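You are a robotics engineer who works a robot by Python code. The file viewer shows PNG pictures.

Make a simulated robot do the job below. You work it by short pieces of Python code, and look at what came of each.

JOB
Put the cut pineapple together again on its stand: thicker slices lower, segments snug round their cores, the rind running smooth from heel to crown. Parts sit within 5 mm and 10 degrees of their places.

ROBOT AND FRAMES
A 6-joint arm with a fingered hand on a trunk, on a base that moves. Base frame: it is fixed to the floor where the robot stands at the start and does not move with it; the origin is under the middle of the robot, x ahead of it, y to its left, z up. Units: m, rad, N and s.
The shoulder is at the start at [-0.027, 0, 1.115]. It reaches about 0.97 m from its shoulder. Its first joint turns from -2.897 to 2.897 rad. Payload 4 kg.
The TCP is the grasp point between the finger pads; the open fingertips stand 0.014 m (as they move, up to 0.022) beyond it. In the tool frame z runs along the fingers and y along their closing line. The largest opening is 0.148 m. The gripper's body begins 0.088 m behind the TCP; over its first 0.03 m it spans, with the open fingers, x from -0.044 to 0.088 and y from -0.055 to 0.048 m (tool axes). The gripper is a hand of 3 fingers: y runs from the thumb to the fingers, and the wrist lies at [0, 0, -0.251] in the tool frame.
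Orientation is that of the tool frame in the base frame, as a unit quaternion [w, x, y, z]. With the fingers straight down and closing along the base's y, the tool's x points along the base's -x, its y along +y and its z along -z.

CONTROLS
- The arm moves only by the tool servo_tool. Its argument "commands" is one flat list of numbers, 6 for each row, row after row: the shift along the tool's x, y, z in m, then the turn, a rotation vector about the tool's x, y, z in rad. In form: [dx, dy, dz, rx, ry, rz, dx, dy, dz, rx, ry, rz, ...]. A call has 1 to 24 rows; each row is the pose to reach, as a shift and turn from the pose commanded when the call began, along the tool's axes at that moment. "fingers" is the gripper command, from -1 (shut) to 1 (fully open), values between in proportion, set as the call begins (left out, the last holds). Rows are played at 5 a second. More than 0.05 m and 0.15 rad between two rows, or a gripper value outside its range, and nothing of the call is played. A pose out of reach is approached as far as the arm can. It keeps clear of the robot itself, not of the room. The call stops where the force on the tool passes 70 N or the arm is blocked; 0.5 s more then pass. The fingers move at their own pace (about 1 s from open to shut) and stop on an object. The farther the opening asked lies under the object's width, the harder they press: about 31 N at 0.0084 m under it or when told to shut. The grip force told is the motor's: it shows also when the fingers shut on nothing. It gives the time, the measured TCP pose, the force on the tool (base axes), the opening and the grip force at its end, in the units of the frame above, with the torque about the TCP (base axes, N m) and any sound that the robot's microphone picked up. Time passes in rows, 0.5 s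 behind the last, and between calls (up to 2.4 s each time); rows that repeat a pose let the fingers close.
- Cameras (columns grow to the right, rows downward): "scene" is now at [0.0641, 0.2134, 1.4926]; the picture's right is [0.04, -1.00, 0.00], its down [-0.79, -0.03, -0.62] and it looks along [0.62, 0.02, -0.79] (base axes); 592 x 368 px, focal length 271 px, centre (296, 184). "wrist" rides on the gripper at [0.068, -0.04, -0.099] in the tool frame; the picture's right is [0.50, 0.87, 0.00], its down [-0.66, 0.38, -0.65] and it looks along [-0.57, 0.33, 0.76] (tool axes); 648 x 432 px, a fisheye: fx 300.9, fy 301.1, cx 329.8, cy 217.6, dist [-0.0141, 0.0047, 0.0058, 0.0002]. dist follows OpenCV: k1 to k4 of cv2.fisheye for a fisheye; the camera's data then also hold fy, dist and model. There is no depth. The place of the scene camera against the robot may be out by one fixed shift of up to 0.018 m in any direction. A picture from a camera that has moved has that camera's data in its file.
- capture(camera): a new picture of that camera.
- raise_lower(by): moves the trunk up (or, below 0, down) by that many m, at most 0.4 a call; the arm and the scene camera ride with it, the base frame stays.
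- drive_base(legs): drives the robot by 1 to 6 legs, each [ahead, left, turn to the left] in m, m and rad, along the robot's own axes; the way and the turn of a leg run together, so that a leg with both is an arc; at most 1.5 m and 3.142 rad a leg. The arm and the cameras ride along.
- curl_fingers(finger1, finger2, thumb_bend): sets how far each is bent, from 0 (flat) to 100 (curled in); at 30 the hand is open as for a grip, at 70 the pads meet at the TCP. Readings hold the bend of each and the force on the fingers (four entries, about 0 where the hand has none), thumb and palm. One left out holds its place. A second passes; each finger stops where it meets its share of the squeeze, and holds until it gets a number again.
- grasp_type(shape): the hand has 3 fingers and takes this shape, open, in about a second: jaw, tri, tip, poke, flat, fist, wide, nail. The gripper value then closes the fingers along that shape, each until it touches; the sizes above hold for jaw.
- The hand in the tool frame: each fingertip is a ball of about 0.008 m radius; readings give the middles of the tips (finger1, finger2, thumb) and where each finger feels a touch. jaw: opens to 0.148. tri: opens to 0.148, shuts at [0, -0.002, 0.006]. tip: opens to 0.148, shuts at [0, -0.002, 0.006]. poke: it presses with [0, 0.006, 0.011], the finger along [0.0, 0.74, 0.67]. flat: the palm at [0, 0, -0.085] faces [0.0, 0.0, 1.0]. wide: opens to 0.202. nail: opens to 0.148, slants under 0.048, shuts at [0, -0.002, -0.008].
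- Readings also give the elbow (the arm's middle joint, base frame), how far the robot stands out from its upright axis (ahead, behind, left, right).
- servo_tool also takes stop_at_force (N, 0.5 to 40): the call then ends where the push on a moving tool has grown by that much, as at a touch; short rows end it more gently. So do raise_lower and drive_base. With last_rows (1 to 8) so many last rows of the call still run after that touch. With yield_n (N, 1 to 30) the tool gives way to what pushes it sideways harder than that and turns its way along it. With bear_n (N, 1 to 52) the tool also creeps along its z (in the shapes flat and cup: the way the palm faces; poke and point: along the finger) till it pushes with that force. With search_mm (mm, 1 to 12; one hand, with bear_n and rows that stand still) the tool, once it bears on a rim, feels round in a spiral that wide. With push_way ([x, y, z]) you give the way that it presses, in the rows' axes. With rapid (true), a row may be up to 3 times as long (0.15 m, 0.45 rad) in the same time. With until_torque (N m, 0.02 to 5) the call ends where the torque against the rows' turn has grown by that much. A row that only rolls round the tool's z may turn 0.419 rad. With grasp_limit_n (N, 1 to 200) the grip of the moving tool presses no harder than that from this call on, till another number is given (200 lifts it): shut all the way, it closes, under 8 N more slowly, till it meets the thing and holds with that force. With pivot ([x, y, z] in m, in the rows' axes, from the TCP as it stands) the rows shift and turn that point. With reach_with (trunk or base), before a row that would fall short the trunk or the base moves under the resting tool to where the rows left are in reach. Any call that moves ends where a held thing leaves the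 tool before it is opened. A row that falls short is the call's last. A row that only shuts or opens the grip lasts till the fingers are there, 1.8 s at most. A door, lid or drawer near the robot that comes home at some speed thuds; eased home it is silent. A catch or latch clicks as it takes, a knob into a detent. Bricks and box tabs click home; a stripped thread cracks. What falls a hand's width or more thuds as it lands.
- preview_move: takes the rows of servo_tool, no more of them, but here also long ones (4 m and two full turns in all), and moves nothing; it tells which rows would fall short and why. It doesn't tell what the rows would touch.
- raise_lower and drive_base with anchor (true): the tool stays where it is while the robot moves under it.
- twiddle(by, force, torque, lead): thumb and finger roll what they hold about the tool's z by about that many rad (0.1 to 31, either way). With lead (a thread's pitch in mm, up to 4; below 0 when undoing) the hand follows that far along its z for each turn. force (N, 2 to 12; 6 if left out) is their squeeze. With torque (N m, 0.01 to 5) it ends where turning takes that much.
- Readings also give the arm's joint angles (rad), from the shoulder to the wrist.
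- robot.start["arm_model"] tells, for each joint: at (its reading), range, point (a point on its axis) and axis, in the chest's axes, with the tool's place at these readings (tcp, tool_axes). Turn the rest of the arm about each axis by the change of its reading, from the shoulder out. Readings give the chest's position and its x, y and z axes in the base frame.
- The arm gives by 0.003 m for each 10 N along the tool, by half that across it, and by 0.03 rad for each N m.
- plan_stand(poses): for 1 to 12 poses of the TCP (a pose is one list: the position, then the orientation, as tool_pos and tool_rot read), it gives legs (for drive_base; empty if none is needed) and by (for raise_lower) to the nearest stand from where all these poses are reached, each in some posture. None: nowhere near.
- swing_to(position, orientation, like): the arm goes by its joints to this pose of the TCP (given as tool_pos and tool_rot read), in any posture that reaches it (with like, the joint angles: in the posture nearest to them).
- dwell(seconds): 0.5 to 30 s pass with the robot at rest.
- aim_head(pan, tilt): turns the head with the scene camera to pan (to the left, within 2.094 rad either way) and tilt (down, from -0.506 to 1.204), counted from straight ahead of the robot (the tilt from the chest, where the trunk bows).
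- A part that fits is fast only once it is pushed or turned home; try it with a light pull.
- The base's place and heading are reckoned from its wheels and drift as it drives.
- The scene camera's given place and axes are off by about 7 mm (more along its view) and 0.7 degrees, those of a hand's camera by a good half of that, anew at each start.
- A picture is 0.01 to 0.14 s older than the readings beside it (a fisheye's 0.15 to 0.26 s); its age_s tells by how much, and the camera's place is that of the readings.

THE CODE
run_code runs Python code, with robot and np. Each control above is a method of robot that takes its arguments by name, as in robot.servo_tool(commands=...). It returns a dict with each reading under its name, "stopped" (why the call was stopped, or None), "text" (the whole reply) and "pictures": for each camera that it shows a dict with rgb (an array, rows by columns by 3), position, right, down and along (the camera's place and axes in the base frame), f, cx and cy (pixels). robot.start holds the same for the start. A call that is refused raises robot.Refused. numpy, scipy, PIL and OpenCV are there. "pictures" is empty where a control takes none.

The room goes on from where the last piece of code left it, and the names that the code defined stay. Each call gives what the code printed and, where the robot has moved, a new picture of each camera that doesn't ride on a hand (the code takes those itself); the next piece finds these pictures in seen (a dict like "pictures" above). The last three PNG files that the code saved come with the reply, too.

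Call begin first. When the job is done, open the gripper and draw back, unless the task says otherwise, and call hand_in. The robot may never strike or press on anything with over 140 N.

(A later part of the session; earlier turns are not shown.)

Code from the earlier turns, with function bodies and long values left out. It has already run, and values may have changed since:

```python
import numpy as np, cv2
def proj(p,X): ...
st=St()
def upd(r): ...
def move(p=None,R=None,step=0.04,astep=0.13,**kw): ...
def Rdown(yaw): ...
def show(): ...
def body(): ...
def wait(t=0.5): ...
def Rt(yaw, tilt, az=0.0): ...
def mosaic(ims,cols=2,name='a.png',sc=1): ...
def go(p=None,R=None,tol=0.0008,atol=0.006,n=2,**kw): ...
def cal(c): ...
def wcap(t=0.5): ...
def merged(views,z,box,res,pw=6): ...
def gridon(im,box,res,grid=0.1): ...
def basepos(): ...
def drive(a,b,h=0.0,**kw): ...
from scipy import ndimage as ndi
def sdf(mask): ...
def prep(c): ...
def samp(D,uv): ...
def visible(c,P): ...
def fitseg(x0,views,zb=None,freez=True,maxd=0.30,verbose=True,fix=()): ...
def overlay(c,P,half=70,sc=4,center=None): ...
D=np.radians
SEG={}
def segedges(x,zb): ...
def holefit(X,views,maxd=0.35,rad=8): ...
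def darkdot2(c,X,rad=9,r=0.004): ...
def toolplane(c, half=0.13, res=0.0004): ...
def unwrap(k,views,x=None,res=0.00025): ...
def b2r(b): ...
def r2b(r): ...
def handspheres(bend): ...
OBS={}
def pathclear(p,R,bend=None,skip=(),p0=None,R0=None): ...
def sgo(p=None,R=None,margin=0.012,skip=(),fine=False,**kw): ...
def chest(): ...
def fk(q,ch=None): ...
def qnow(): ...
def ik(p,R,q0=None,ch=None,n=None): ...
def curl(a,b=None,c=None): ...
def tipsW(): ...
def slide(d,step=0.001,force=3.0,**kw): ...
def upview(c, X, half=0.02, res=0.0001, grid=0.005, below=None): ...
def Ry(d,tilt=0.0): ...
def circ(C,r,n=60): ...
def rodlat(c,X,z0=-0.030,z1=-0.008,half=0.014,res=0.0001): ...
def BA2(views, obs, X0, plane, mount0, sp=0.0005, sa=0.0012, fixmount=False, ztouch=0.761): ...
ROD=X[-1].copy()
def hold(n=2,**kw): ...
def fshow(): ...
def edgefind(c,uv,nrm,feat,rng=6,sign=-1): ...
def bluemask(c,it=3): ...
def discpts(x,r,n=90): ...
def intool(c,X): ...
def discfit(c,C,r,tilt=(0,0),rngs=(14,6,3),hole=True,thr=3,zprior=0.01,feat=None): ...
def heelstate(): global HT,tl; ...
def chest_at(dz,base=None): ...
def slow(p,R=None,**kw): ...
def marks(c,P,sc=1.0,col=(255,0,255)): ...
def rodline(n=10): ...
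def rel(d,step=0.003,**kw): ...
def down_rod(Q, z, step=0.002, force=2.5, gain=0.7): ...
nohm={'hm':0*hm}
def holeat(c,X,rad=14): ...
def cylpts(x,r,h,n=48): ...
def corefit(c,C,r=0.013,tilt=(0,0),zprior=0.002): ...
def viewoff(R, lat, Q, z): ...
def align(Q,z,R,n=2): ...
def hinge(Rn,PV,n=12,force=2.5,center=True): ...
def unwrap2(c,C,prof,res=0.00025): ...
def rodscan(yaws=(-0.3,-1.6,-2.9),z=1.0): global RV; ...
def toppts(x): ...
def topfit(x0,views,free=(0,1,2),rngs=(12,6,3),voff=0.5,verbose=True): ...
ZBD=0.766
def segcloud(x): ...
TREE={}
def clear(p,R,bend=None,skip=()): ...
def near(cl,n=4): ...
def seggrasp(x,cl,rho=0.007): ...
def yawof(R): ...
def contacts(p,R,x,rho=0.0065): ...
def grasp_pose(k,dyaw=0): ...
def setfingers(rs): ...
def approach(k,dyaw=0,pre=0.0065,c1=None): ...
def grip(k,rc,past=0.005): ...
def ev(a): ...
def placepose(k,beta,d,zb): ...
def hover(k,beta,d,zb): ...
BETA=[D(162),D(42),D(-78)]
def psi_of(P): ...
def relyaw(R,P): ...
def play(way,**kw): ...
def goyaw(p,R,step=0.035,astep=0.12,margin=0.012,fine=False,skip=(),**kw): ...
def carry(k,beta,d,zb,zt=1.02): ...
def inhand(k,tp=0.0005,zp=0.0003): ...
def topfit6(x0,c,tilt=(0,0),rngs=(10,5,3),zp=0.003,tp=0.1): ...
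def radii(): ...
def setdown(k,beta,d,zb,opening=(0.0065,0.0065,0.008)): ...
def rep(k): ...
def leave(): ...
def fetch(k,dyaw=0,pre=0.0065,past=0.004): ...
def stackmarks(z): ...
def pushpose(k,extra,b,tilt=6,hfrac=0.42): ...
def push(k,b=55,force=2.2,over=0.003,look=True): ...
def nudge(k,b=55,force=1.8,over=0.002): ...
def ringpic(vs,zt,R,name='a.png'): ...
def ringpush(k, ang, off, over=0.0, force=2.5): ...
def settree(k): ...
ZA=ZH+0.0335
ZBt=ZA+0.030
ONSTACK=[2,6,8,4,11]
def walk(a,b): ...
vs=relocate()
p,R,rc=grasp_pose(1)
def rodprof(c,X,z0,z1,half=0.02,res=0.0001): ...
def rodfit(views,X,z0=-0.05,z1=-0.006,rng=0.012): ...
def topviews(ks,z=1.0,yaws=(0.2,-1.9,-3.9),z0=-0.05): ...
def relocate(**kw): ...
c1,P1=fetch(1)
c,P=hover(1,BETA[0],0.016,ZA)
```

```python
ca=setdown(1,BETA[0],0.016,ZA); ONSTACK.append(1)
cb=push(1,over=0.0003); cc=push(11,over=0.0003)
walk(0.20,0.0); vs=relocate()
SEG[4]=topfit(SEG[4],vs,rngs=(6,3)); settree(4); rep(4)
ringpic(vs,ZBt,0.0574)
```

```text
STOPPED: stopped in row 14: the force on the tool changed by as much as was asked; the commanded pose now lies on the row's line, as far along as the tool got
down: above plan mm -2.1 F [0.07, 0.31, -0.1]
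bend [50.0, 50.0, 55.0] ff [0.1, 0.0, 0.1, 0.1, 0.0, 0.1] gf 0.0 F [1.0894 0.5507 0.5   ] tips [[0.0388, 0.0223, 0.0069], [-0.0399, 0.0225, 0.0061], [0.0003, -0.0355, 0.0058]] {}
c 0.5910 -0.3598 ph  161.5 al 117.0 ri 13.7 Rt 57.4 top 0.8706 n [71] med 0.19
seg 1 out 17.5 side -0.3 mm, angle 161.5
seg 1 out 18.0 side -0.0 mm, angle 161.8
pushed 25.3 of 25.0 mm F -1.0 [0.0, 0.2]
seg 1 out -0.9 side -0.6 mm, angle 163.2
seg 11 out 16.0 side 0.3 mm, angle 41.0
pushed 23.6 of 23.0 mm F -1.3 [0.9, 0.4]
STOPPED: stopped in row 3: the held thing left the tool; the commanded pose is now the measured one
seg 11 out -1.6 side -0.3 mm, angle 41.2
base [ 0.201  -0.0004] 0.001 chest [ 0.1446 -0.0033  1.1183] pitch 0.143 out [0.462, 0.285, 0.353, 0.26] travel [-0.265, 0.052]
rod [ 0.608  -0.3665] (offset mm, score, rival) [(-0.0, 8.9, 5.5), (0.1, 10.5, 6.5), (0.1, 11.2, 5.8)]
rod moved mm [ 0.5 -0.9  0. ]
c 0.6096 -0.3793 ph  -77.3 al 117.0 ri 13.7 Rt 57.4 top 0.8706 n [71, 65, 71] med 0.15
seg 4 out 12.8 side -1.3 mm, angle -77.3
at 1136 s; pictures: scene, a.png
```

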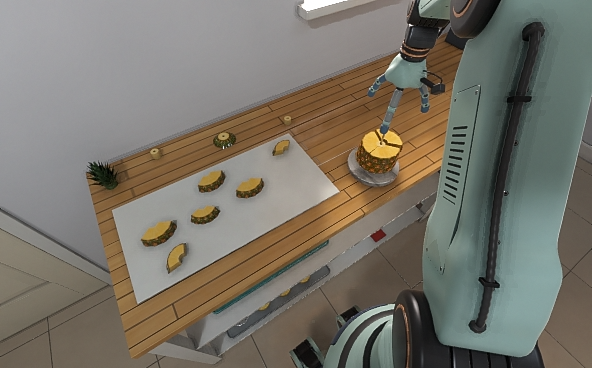

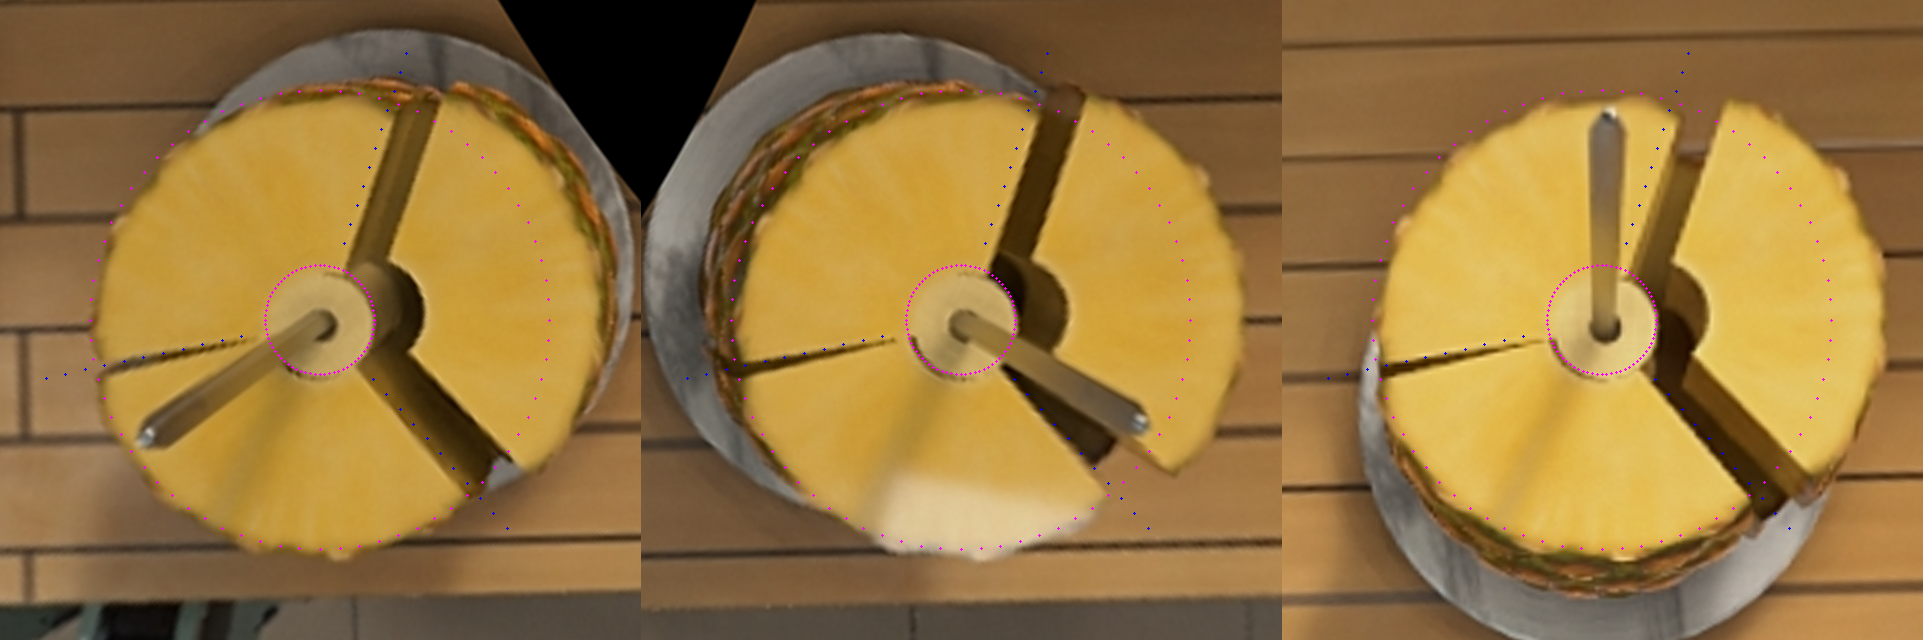

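```python
cd=push(4,over=-0.0005)
vs=topviews([]); ringpic(vs,ZBt,0.0574)
```

```text
seg 4 out 11.9 side -0.5 mm, angle -76.9
pushed 18.1 of 18.9 mm F -0.7 [0.2, 0.2]
seg 4 out 1.7 side -0.9 mm, angle -88.7
rod [ 0.6074 -0.3665] (offset mm, score, rival) [(-0.3, 9.8, 1.8), (-0.2, 9.3, 5.7), (-0.2, 9.3, 6.5)]
rod moved mm [-0.6 -0.   0. ]
at 1168 s; pictures: scene, a.png
```

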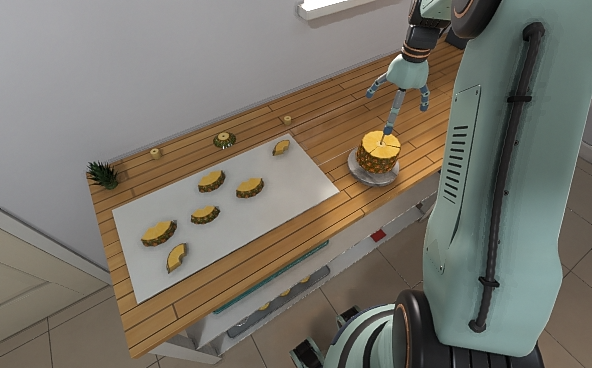

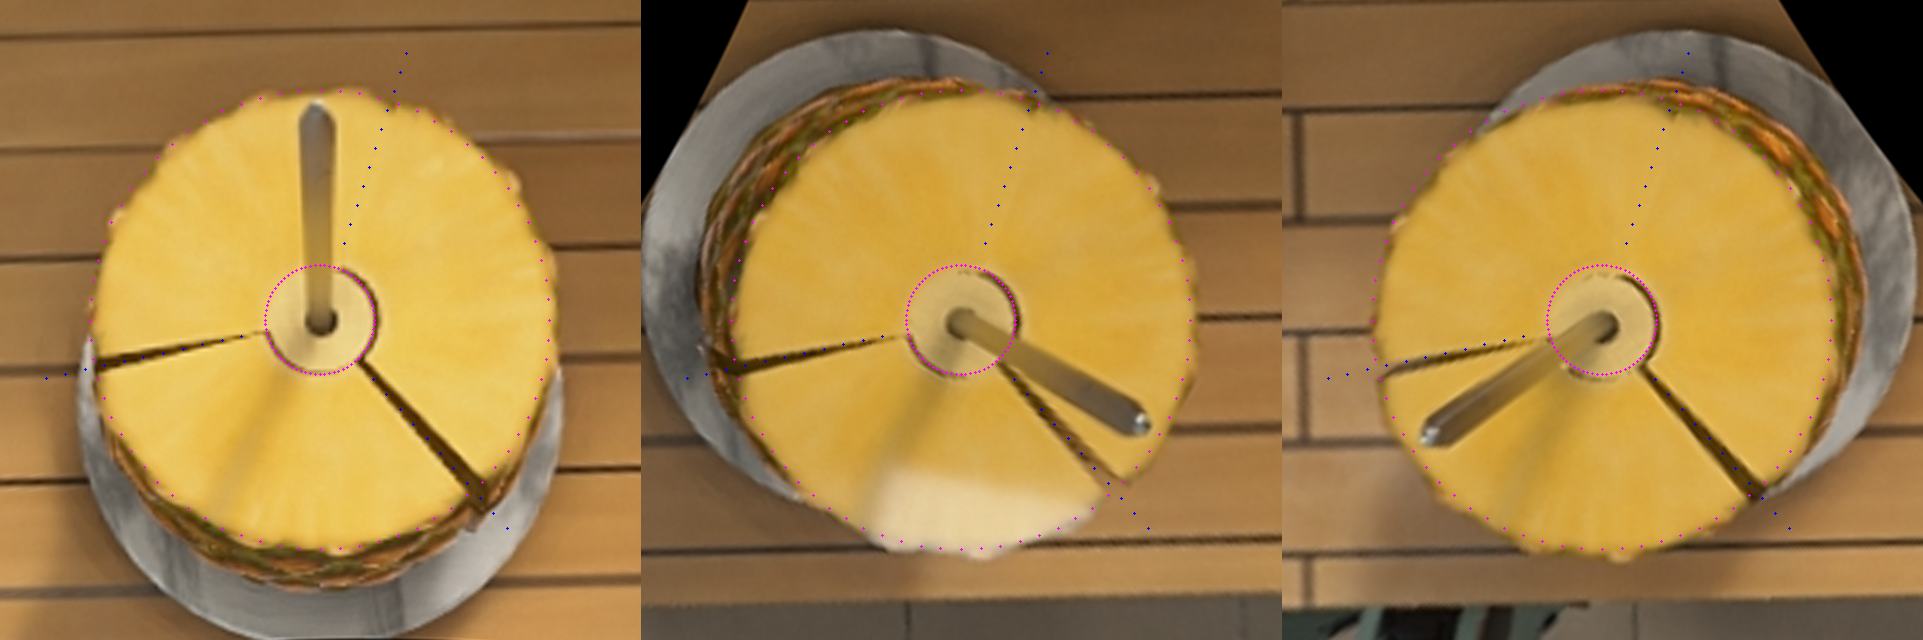

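```python
for k in(1,4,11): TREE.pop('s%d'%k,None); SEG[k][:2]=ROD[:2]
OBS['stack']=(ROD,0.065,ZBt); OBS.pop('core')
walk(0.205,0.24)
upd(robot.aim_head(pan=0.1,tilt=0.75))
goyaw((0.62,0.22,1.0),Rdown(-1.57))
upd(robot.raise_lower(by=-0.17,anchor=True)); body()
COREC=np.array([1.032,0.24,0.787])
def Rgap(gap,az,tilt):
    # the tool direction 'gap' (angle in the tool's x-y plane) faces back along az and down; fingers slant toward az
    yaw=(az+np.pi)-(np.pi-gap); return Rt(yaw,tilt,az)
GAP2=D(210)   # between finger2 and thumb
for th in(38,42,46):
    R=Rgap(GAP2,0,D(th)); g=np.array([np.cos(GAP2),np.sin(GAP2),0]); PVc=g*0.0115+[0,0,0.006]
    P=np.r_[COREC[:2],0.776]-R@PVc; q,*o=ik(P+[-0.15,0,0.1],R); print(th,np.degrees(yawof(R)).round(0),R@g,q,o,ik(P,R,q0=q),near(clear(P,R,[30,57,57]),5))
    print('   near',ik(P+[-0.2,0,0.005],R,q0=q))
```

```text
base [0.2106 0.2417] -0.002 chest [0.1512 0.242  1.1187] pitch 0.143 out [0.464, 0.284, 0.356, 0.26] travel [-0.265, 0.052]
base [0.2104 0.2412] -0.002 chest [0.1477 0.2398 0.9497] pitch 0.219 out [0.466, 0.317, 0.33, 0.26] travel [-0.095, 0.222]
38 -156.0 [-0.788  -0.     -0.6157] [-0.0016  0.3744  1.5226 -0.0018  0.3618  1.049 ] [0.0001, array([2.79, 1.44, 0.9 , 2.68, 0.76, 1.95]), 0.36] (array([-0.0014,  0.9838,  0.6415, -0.0009,  0.6335,  1.0479]), 0.0001, array([2.86, 1.08, 0.61, 2.86, 1.37, 1.95]), 0.37) [('wall', -26.5), ('coreC', 3.1), ('table', 4.2), ('crown', 13.7), ('cap', 131.9)]
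   near (array([-0.0016,  0.4042,  1.7972, -0.0101,  0.0575,  1.0573]), 0.0, array([2.86, 1.66, 0.77, 2.85, 1.71, 1.94]), 0.06)
42 -157.0 [-0.7431 -0.     -0.6691] [-0.0015  0.3529  1.5956 -0.0027  0.2405  1.0498] [0.0002, array([2.78, 1.44, 0.9 , 2.64, 0.77, 1.95]), 0.24] (array([-0.0014,  0.9212,  0.8026, -0.0012,  0.4653,  1.0482]), 0.0, array([2.86, 1.14, 0.77, 2.86, 1.54, 1.95]), 0.25) [('wall', -22.3), ('coreC', 3.1), ('table', 4.0), ('crown', 11.2), ('cap', 131.5)]
   near (array([-0.0017,  0.397 ,  1.855 ,  0.0119, -0.0629,  1.0355]), 0.0001, array([2.86, 1.66, 0.71, 2.84, 1.83, 1.94]), 0.0)
46 -158.0 [-0.6947 -0.     -0.7193] [-0.0016  0.3371  1.6627 -0.0053  0.1195  1.0525] [0.0, array([2.77, 1.43, 0.86, 2.57, 0.77, 1.95]), 0.12] (array([-0.0014,  0.8805,  0.9224, -0.0017,  0.3164,  1.0487]), 0.0, array([2.86, 1.18, 0.89, 2.86, 1.69, 1.95]), 0.13) [('wall', -17.8), ('coreC', 3.1), ('table', 3.8), ('crown', 9.2), ('board', 121.9)]
   near (array([-0.0016,  0.3955,  1.9079,  0.0035, -0.1841,  1.0438]), 0.0, array([2.86, 1.66, 0.66, 2.85, 1.82, 1.94]), 0.0)
at 1181 s; pictures: scene
```

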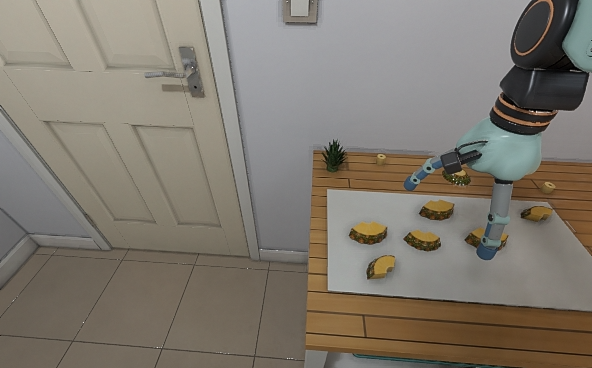

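```python
RP=Rgap(GAP2,0,D(37)); g2=np.array([np.cos(GAP2),np.sin(GAP2),0]); PVc=g2*0.0115+[0,0,0.006]
curl(56,54,54)
CV=[]
sgo((0.78,0.22,0.95),Rgap(GAP2,0,D(15)))
for P,R in [((0.90,0.27,0.93),Rgap(GAP2,0.05,D(30))),((0.93,0.19,0.86),Rgap(GAP2,-0.05,D(34))),((0.985,0.235,0.84),RP)]:
    print(ik(P,R)); sgo(P,R); CV.append(wcap())
COREC,e=holefit(COREC,[c|nohm for c in CV],0.4,12); print(COREC,e)
mosaic([marks(c,np.r_[cylpts(np.r_[COREC,0,0],.013,COREC[2]-0.761,16),np.array([[1.085,b,0.761] for b in np.arange(0,0.45,0.02)])],1.3) for c in CV],cols=2)
```

```text
(array([-0.0456,  0.4346,  1.2298, -0.008 ,  0.7344,  1.0424]), 0.0, array([2.82, 1.62, 1.16, 2.84, 1.06, 1.96]), 0.73)
(array([0.0736, 0.5497, 1.2583, 0.0522, 0.5218, 0.9918]), 0.0, array([2.79, 1.51, 1.21, 2.81, 1.32, 1.98]), 0.52)
(array([0.0066, 0.7118, 1.0287, 0.0109, 0.5358, 1.0326]), 0.0, array([2.81, 1.35, 0.99, 2.83, 1.47, 1.97]), 0.52)
[1.0331 0.2477 0.7843] [array([0. , 0.1]), array([ 0.7, -0.1]), array([-0.8, -0.1])]
at 1190 s; pictures: scene, a.png
```

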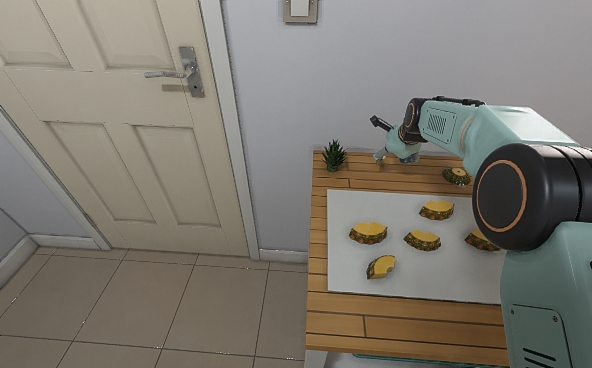

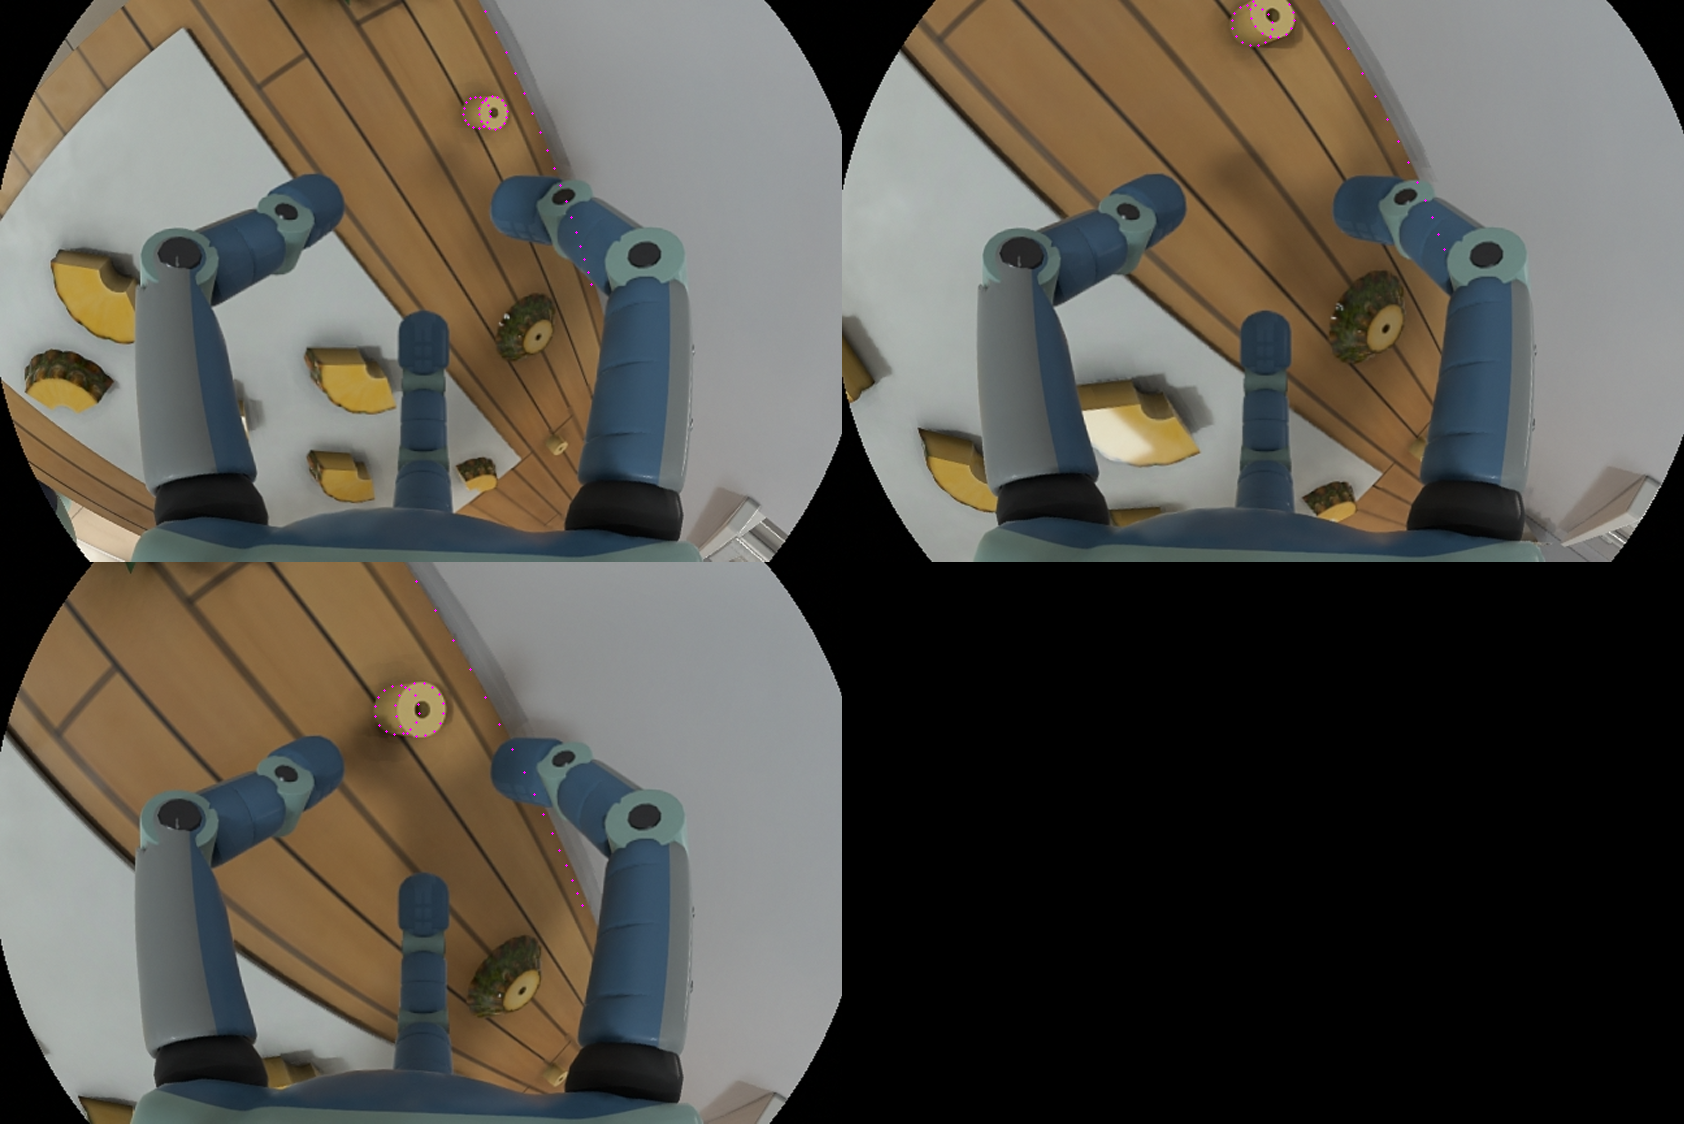

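```python
COREC=holeat(CV[2],np.r_[COREC[:2],0.786]); print(COREC); OBS['coreC']=(COREC,.013,.787)
curl(56,55,55)
PG=np.r_[COREC[:2],0.7765]-RP@PVc
sgo(PG+[0,0,0.03],RP,margin=0.003,step=0.015,fine=True); c=wcap(); COREC=holeat(c,COREC); print(COREC); OBS['coreC']=(COREC,.013,.787)
PG=np.r_[COREC[:2],0.7765]-RP@PVc; print(near(clear(PG,RP),5),pathclear(PG,RP))
r=slide(PG-st.p+[0,0,0.002],step=0.0015,force=2.5,grasp_limit_n=10); go(PG,RP); show(); print(tipsW())
c0=wcap(); print(holeat(c0,COREC))
mosaic([marks(c0,cylpts(np.r_[COREC,0,0],.013,0.025,16),2)],cols=1)
```

```text
[1.0328 0.2479 0.786 ]
[1.0321 0.2477 0.786 ]
[('table', 3.7), ('wall', 8.6), ('crown', 8.8), ('coreC', 10.3), ('cap', 138.0)] ('table', np.float64(0.0037))
p [1.0378 0.2474 0.7879] z-axis [ 0.603   0.0026 -0.7978] y-axis [ 0.4012 -0.8653  0.3004] F [-0.1636  0.5415 -0.2   ] w 0.0455 gf 0.0 bend [56.0, 55.0, 55.0] q [-0.012, 1.012, 0.0, 0.578, -0.012, 0.686, 1.061]
[[1.0682 0.2477 0.8031]
 [1.0268 0.2166 0.7721]
 [1.0273 0.2784 0.7722]]
[1.0322 0.2471 0.786 ]
at 1199 s; pictures: scene, a.png
```

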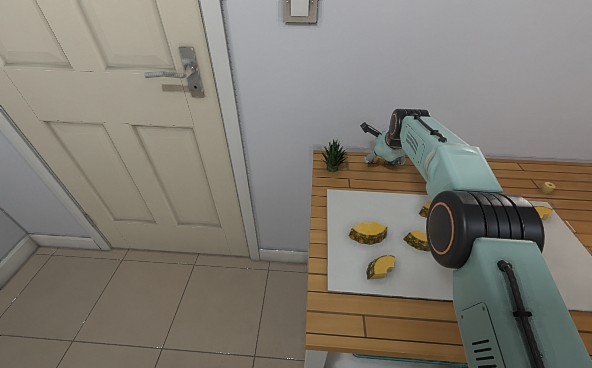

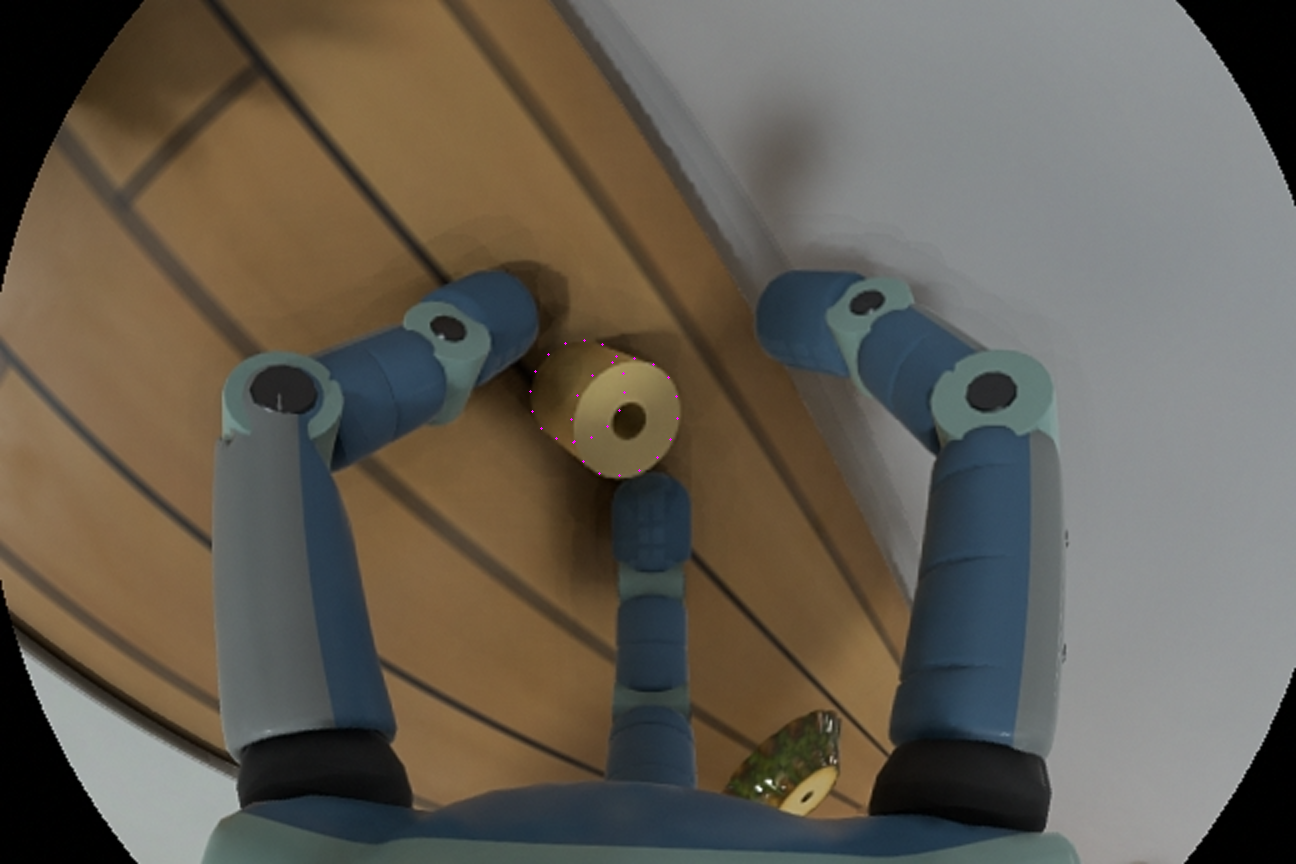

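```python
upd(robot.curl_fingers(finger2=59.5,thumb_bend=59.5)); fshow()
upd(robot.curl_fingers(finger2=63.5,thumb_bend=63.5)); fshow(); print(tipsW())
c1=wcap(); C1=holeat(c1,COREC); Q=intool(c1,C1); print(C1,Q); OBS.pop('coreC')
move(st.p+[-0.004,0,0.015],step=0.004); c2=wcap(); fshow(); C2=holeat(c2,c2['tp2']+c2['tR2']@Q); print(intool(c2,C2))
mosaic([overlay(c1,cylpts(np.r_[C1,0,0],.013,.0255),70,5),overlay(c2,cylpts(np.r_[C2,0,0],.013,.0255),70,5)])
```

```text
bend [56.0, 59.0, 59.0] ff [0.0, 0.0, 0.1, 0.0, 0.0, 0.0] gf 0.0 F [ 0.8468 -0.1135  0.4   ] tips [[0.0291, 0.0165, 0.0062], [-0.0251, 0.0142, 0.0057], [0.0005, -0.0285, 0.0061]] {}
bend [56.0, 63.0, 63.0] ff [0.1, 3.0, 0.1, 0.0, 3.0, 0.0] gf 2.8 F [-0.0409  0.1354  0.8   ] tips [[0.0291, 0.0165, 0.0062], [-0.0187, 0.0109, 0.0075], [0.0004, -0.021, 0.006]] {'touch': [None, [-0.0142, 0.0057, 0.0063], [-0.0015, -0.0147, 0.0067]]}
[[1.0681 0.2477 0.8031]
 [1.0337 0.2285 0.7754]
 [1.0332 0.2657 0.777 ]]
[1.0334 0.2456 0.786 ] [-0.005  -0.0007 -0.0006]
bend [56.0, 62.0, 64.0] ff [0.0, 3.3, 0.1, 0.0, 3.2, 0.1] gf 3.3 F [0.9885 0.1509 0.1   ] tips [[0.0291, 0.0165, 0.0062], [-0.0206, 0.0112, 0.0076], [0.0003, -0.0204, 0.0064]] {'touch': [None, [-0.0172, 0.0041, 0.0058], [-0.0027, -0.0141, 0.0066]]}
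[-0.0051 -0.0005 -0.0006]
at 1203 s; pictures: scene, a.png
```

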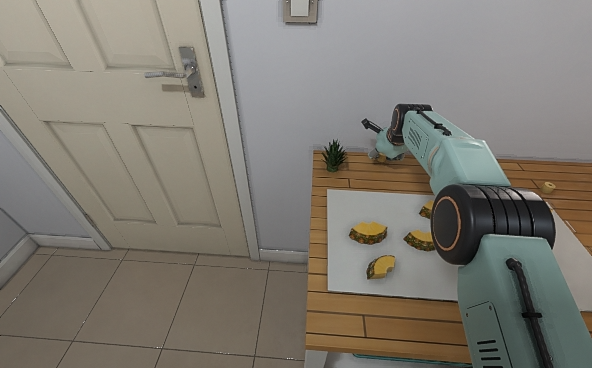

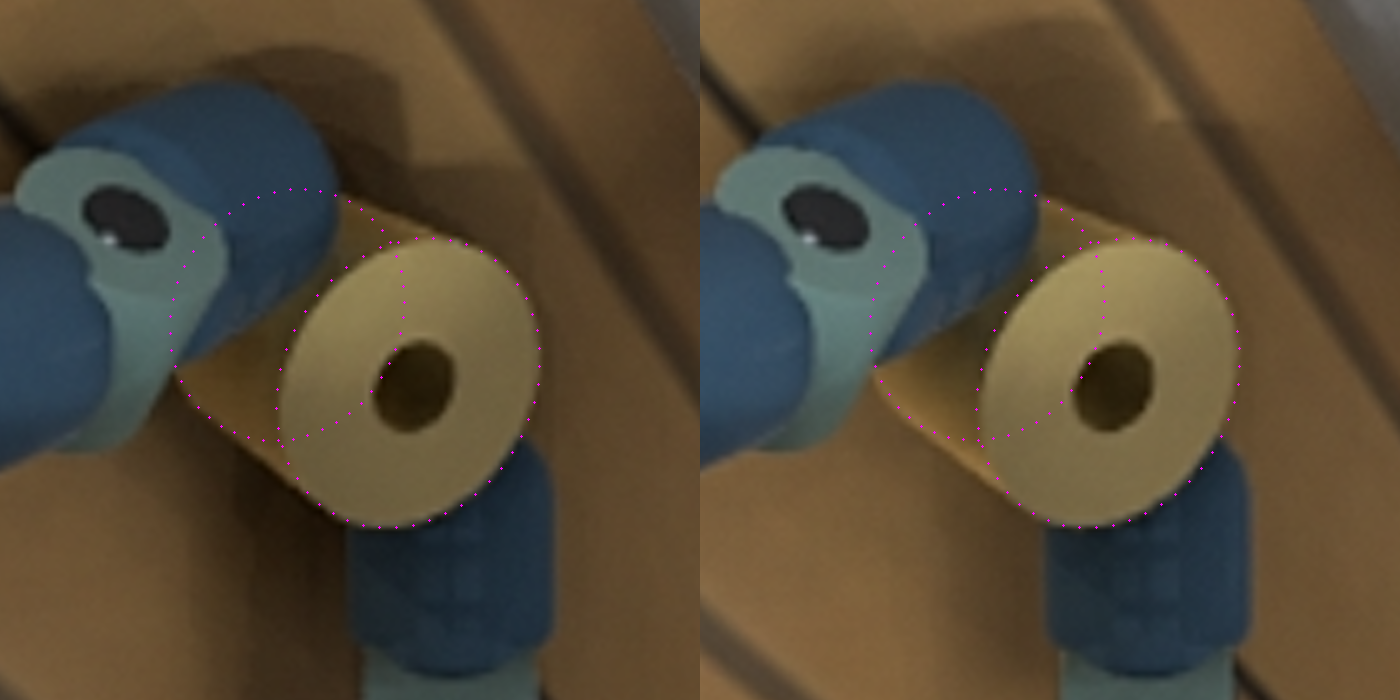

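```python
T=np.array([0.842,0.235,ZBD+0.0255]); PT=T-RP@Q
print(ik(PT+[0,0,0.01],RP),near(clear(PT,RP)))
sgo(st.p+[-0.03,-0.005,0.008],RP,margin=0.005,step=0.01)
sgo(PT+[0,0,0.012],RP,margin=0.005,step=0.012); show(); c=wcap(); print(intool(c,holeat(c,c['tp2']+c['tR2']@Q)))
r=slide([0,0,-(st.p[2]-PT[2])+0.003],step=0.001,force=2)
if not r['stopped']: r=slide([0,0,-0.006],step=0.0004,force=1.5)
print('above plan',(st.p[2]-PT[2])*1000,wait(0.6)['mean force'])
upd(robot.curl_fingers(finger2=60,thumb_bend=60)); upd(robot.curl_fingers(finger2=56.5,thumb_bend=56.5)); fshow()
move(st.p+[0,0,0.04],step=0.006); c=wcap(); COREC=holeat(c,T); print(COREC); OBS['coreC']=(COREC,.013,COREC[2])
mosaic([overlay(c,cylpts(np.r_[COREC,0,0],.013,.0255),70,5)],cols=1)
```

```text
(array([0.0046, 0.4048, 1.7437, 0.0321, 0.1278, 1.0115]), 0.0, array([2.85, 1.2 , 0.81, 2.83, 1.43, 1.94]), 0.13) [('board', 8.2), ('table', 13.2), ('s3', 20.9), ('crown', 118.5)]
p [0.8451 0.2371 0.8082] z-axis [ 0.6029 -0.0053 -0.7978] y-axis [ 0.3937 -0.8678  0.3033] F [ 0.2552  1.1112 -0.2   ] w 0.032 gf 3.2 bend [56.0, 62.0, 64.0] q [0.003, 0.403, 0.0, 1.744, -0.002, 0.129, 1.051]
[-0.0051 -0.0004 -0.0006]
STOPPED: stopped in row 7: the force on the tool changed by as much as was asked; the commanded pose now lies on the row's line, as far along as the tool got
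above plan -1.4619053388198466 [-0.21, 0.23, 0.99]
bend [56.0, 56.0, 56.0] ff [0.0, 0.0, 0.1, 0.0, 0.0, 0.1] gf 0.2 F [ 0.5761 -0.1953  0.3   ] tips [[0.0291, 0.0165, 0.0062], [-0.0286, 0.0173, 0.0064], [-0.0002, -0.0344, 0.0061]] {}
[0.8409 0.2358 0.7915]
at 1218 s; pictures: scene, a.png
```

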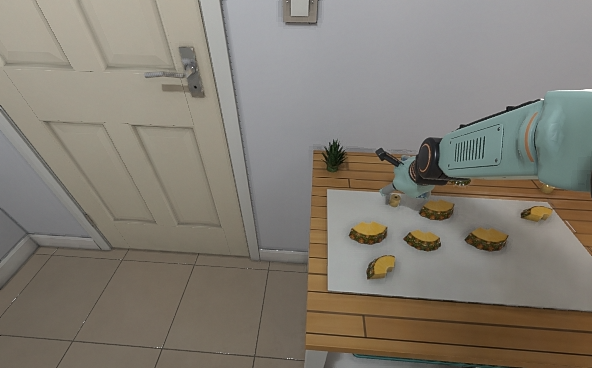

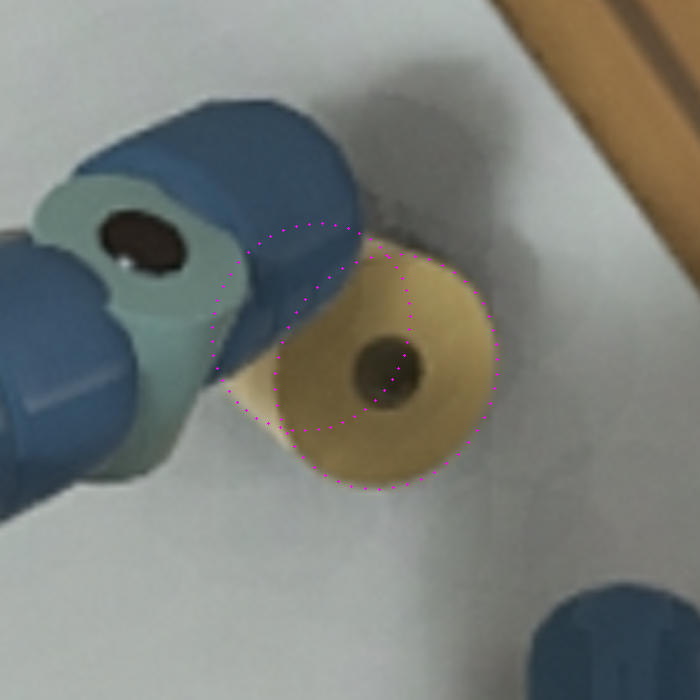

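```python
sgo(st.p+[-0.01,0,0.06],Rgap(GAP2,0,D(15)),step=0.02); upd(robot.grasp_type(shape='tri'))
CROWN=np.array([0.985,0.396,0.761]); KV=[]
for P,R in [((0.86,0.33,0.90),Rt(-0.1,0.2,0.2)),((0.87,0.36,0.835),Rt(-0.3,0.4,0.2)),((0.93,0.27,0.84),Rt(0.45,0.35,0.1))]:
    P=np.array(P); print(ik(P,R),pathclear(P,R)); goyaw(P,R,margin=0.008); KV.append(wcap())
mosaic([upview(c,CROWN+[0,0,0.06],0.07,0.00025,0.01) for c in KV],cols=3)
```

```text
(array([-0.14  ,  0.5747,  0.9844, -0.0185,  1.1656, -1.3327]), 0.0001, array([2.72, 1.48, 0.95, 2.84, 0.84, 1.67]), 0.96) ('crown', np.float64(0.0241))
(array([-0.1804,  0.5298,  1.3069, -0.0415,  0.6893, -1.077 ]), 0.0, array([2.68, 1.51, 1.07, 2.82, 1.  , 1.75]), 0.69) ('crown', np.float64(-0.0142))
Traceback (most recent call last):
  File "code89", line 5, in <module>
    P=np.array(P); print(ik(P,R),pathclear(P,R)); goyaw(P,R,margin=0.008); KV.append(wcap())
                                                  ~~~~~^^^^^^^^^^^^^^^^^^
  File "code64", line 25, in goyaw
    if v<margin: raise RuntimeError(f'path too close to {k}: {v}')
                 ^^^^^^^^^^^^^^^^^^^^^^^^^^^^^^^^^^^^^^^^^^^^^^^^^
RuntimeError: path too close to crown: -0.0001
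at 1227 s; pictures: scene
```

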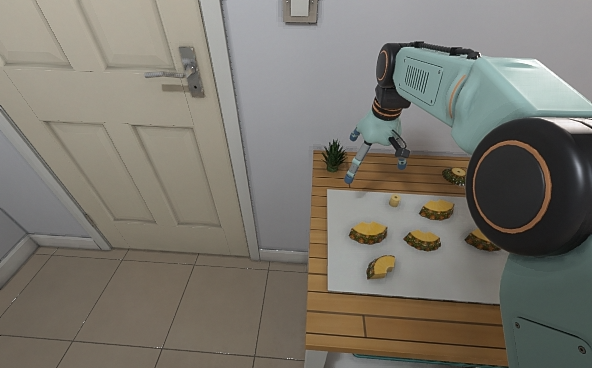

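```python
for P,R in [((0.835,0.37,0.845),Rt(-0.3,0.4,0.2)),((0.86,0.29,0.86),Rt(0.3,0.3,0.1))]:
    P=np.array(P); print(ik(P,R),pathclear(P,R)); goyaw(P,R,margin=0.008); KV.append(wcap())
mosaic([upview(c,CROWN+[0,0,0.06],0.07,0.00025,0.01) for c in KV],cols=3)
mosaic([overlay(c,CROWN[None]+[0,0,0.05],90,4) for c in KV[1:]],name='b.png')
```

```text
(array([-0.2111,  0.4329,  1.4561, -0.074 ,  0.6387, -1.0244]), 0.0001, array([2.65, 1.55, 1.11, 2.79, 1.03, 1.76]), 0.64) ('crown', np.float64(0.0117))
(array([-0.0774,  0.5085,  1.2392, -0.0112,  0.8752, -1.7931]), 0.0, array([2.68, 1.55, 1.13, 2.81, 1.13, 1.21]), 0.67) ('crown', np.float64(0.0166))
at 1231 s; pictures: scene, a.png, b.png
```

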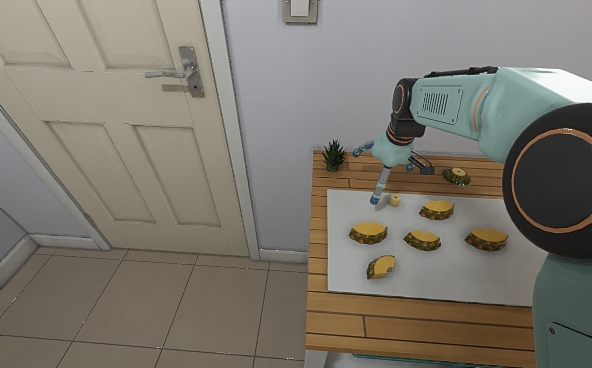

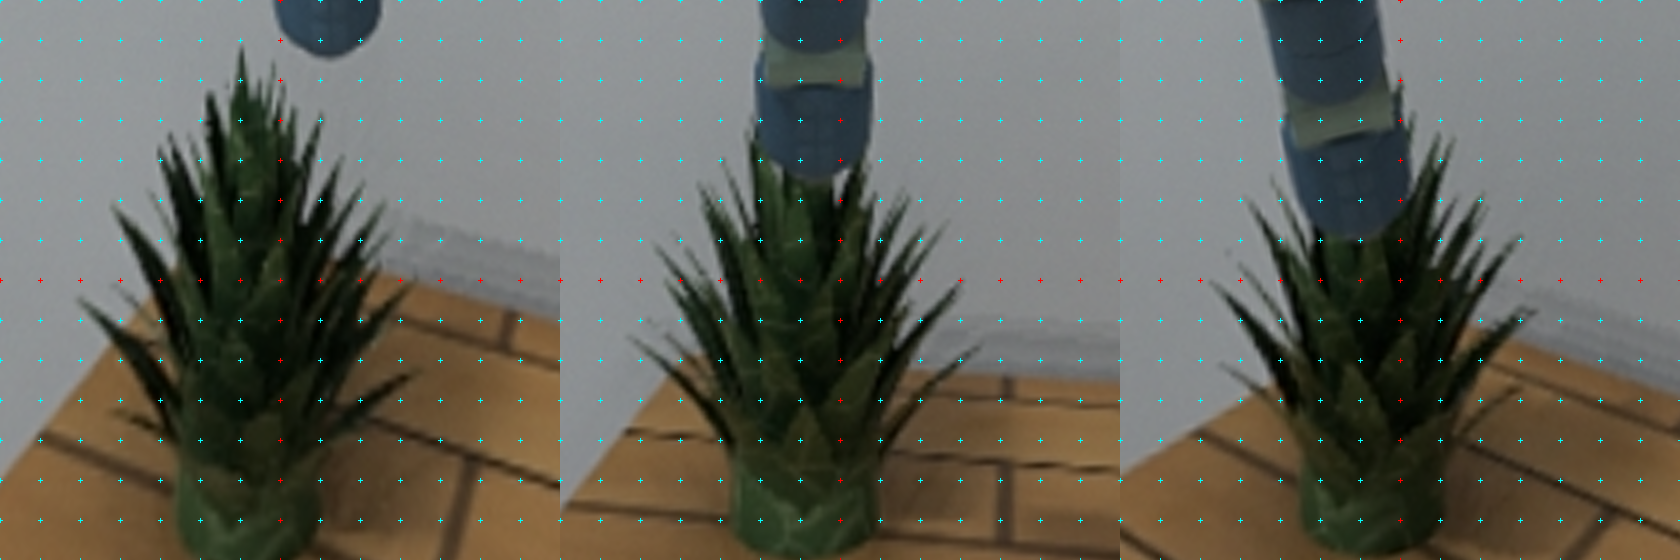

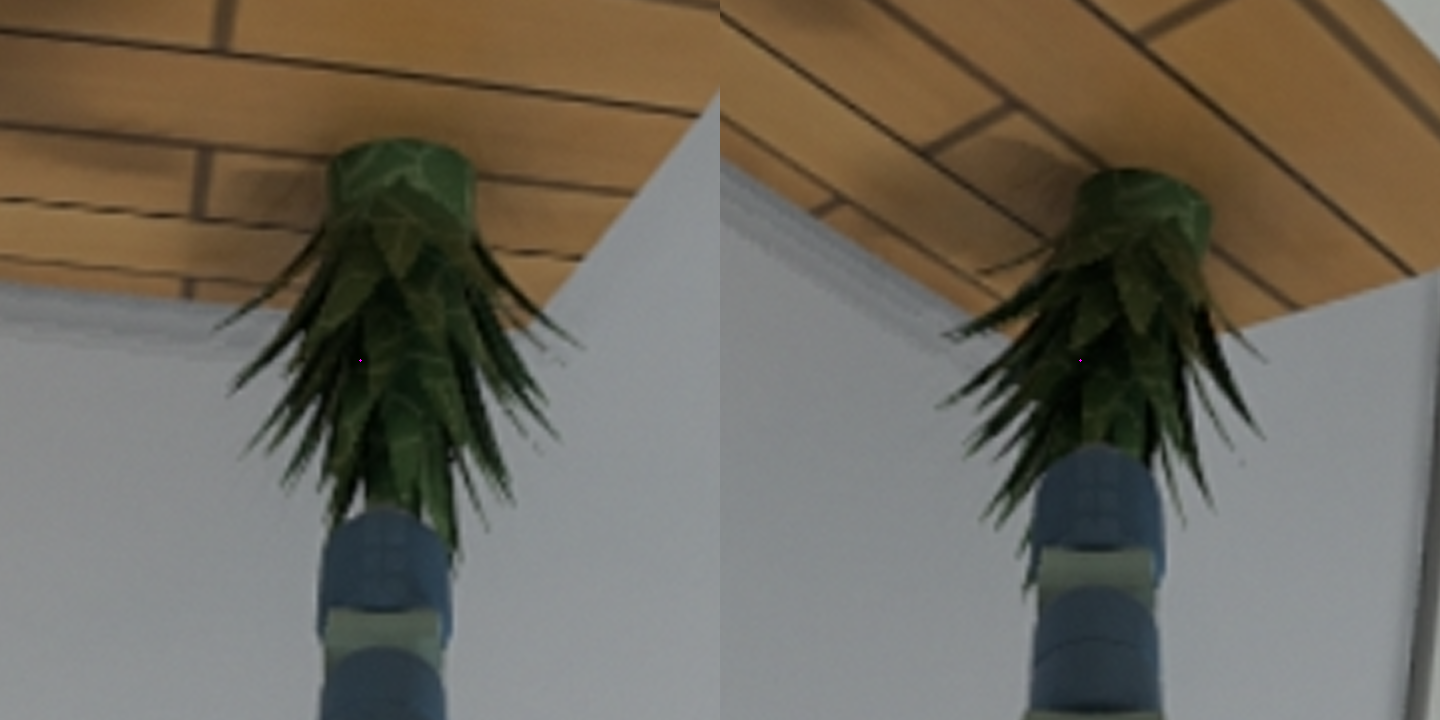

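```python
CROWN=np.array([0.985,0.405,0.761]); OBS['crown']=(CROWN,.047,.88)
sgo((0.75,0.27,0.98),Rdown(-0.3)); sgo((0.62,0.2,1.0),Rdown(-0.6)); upd(robot.raise_lower(by=0.17,anchor=True))
walk(0.205,0.045); upd(robot.aim_head(pan=-0.55,tilt=0.95))
vs=relocate()
def pickcore(C,h,yaw,name):
    RC=Rdown(yaw); goyaw(np.r_[(st.p[:2]*0.3+C[:2]*0.7),1.0],RC); vs=[]
    for dy in(0.9,-0.9):
        goyaw(np.r_[C[:2],C[2]+0.045],Rdown(yaw+dy)); vs.append(wcap())
    C,e=holefit(C,[c|nohm for c in vs],0.3,18); print('core',C,e); OBS[name]=(C,.013,C[2])
    ims=[overlay(c,cylpts(np.r_[C,0,0],.013,h),50,5) for c in vs]
    curl(54); PG=C+[0,0,-0.002]; goyaw(PG+[0,0,0.028],RC,fine=True,margin=0.004); c=wcap(); C=holeat(c,C)
    PG=C+[0,0,-0.002]; r=slide(PG-st.p,step=0.0015,force=2.5,grasp_limit_n=12)
    if r['stopped']: raise RuntimeError('touched')
    go(PG,RC); c0=wcap(); Q=intool(c0,holeat(c0,C)); print(Q)
    curl(60); curl(64.5); fshow(); OBS.pop(name)
    move(st.p+[0,0,0.02],step=0.005); c=wcap(); C0=holeat(c,c['tp2']+c['tR2']@Q); Q=intool(c,C0); print(Q)
    mosaic(ims+[overlay(c,cylpts(np.r_[C0,0,0],.013,h),50,5)],cols=3); return Q
Q=pickcore(COREC+[-0.002,-0.004,0],0.0255,-1.57,'coreC')
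```

```text
base [0.2009 0.0404] 0.004 chest [0.1456 0.039  1.1198] pitch 0.142 out [0.452, 0.284, 0.33, 0.26] travel [-0.266, 0.051]
rod [ 0.6096 -0.3624] (offset mm, score, rival) [(-0.3, 9.9, 1.9), (-0.9, 6.9, 1.9), (-0.3, 8.0, 4.2)]
rod moved mm [2.2 4.1 0. ]
core [0.8408 0.2355 0.7913] [array([-0.1,  0.1]), array([-0.1, -0.1])]
[-0.0012  0.0004 -0.0001]
bend [64.0, 64.0, 63.0] ff [1.4, 2.0, 0.0, 0.1, 0.9, 0.1] gf 2.3 F [ 0.019   0.6706 -0.5   ] tips [[0.0166, 0.0104, 0.006], [-0.0164, 0.0103, 0.0058], [0.0004, -0.0188, 0.0066]] {'touch': [[0.0111, 0.0068, 0.0059], [-0.0117, 0.0066, 0.0059], [-0.0011, -0.0128, 0.0046]]}
[-0.0019  0.0011 -0.0001]
at 1284 s; pictures: scene, a.png
```

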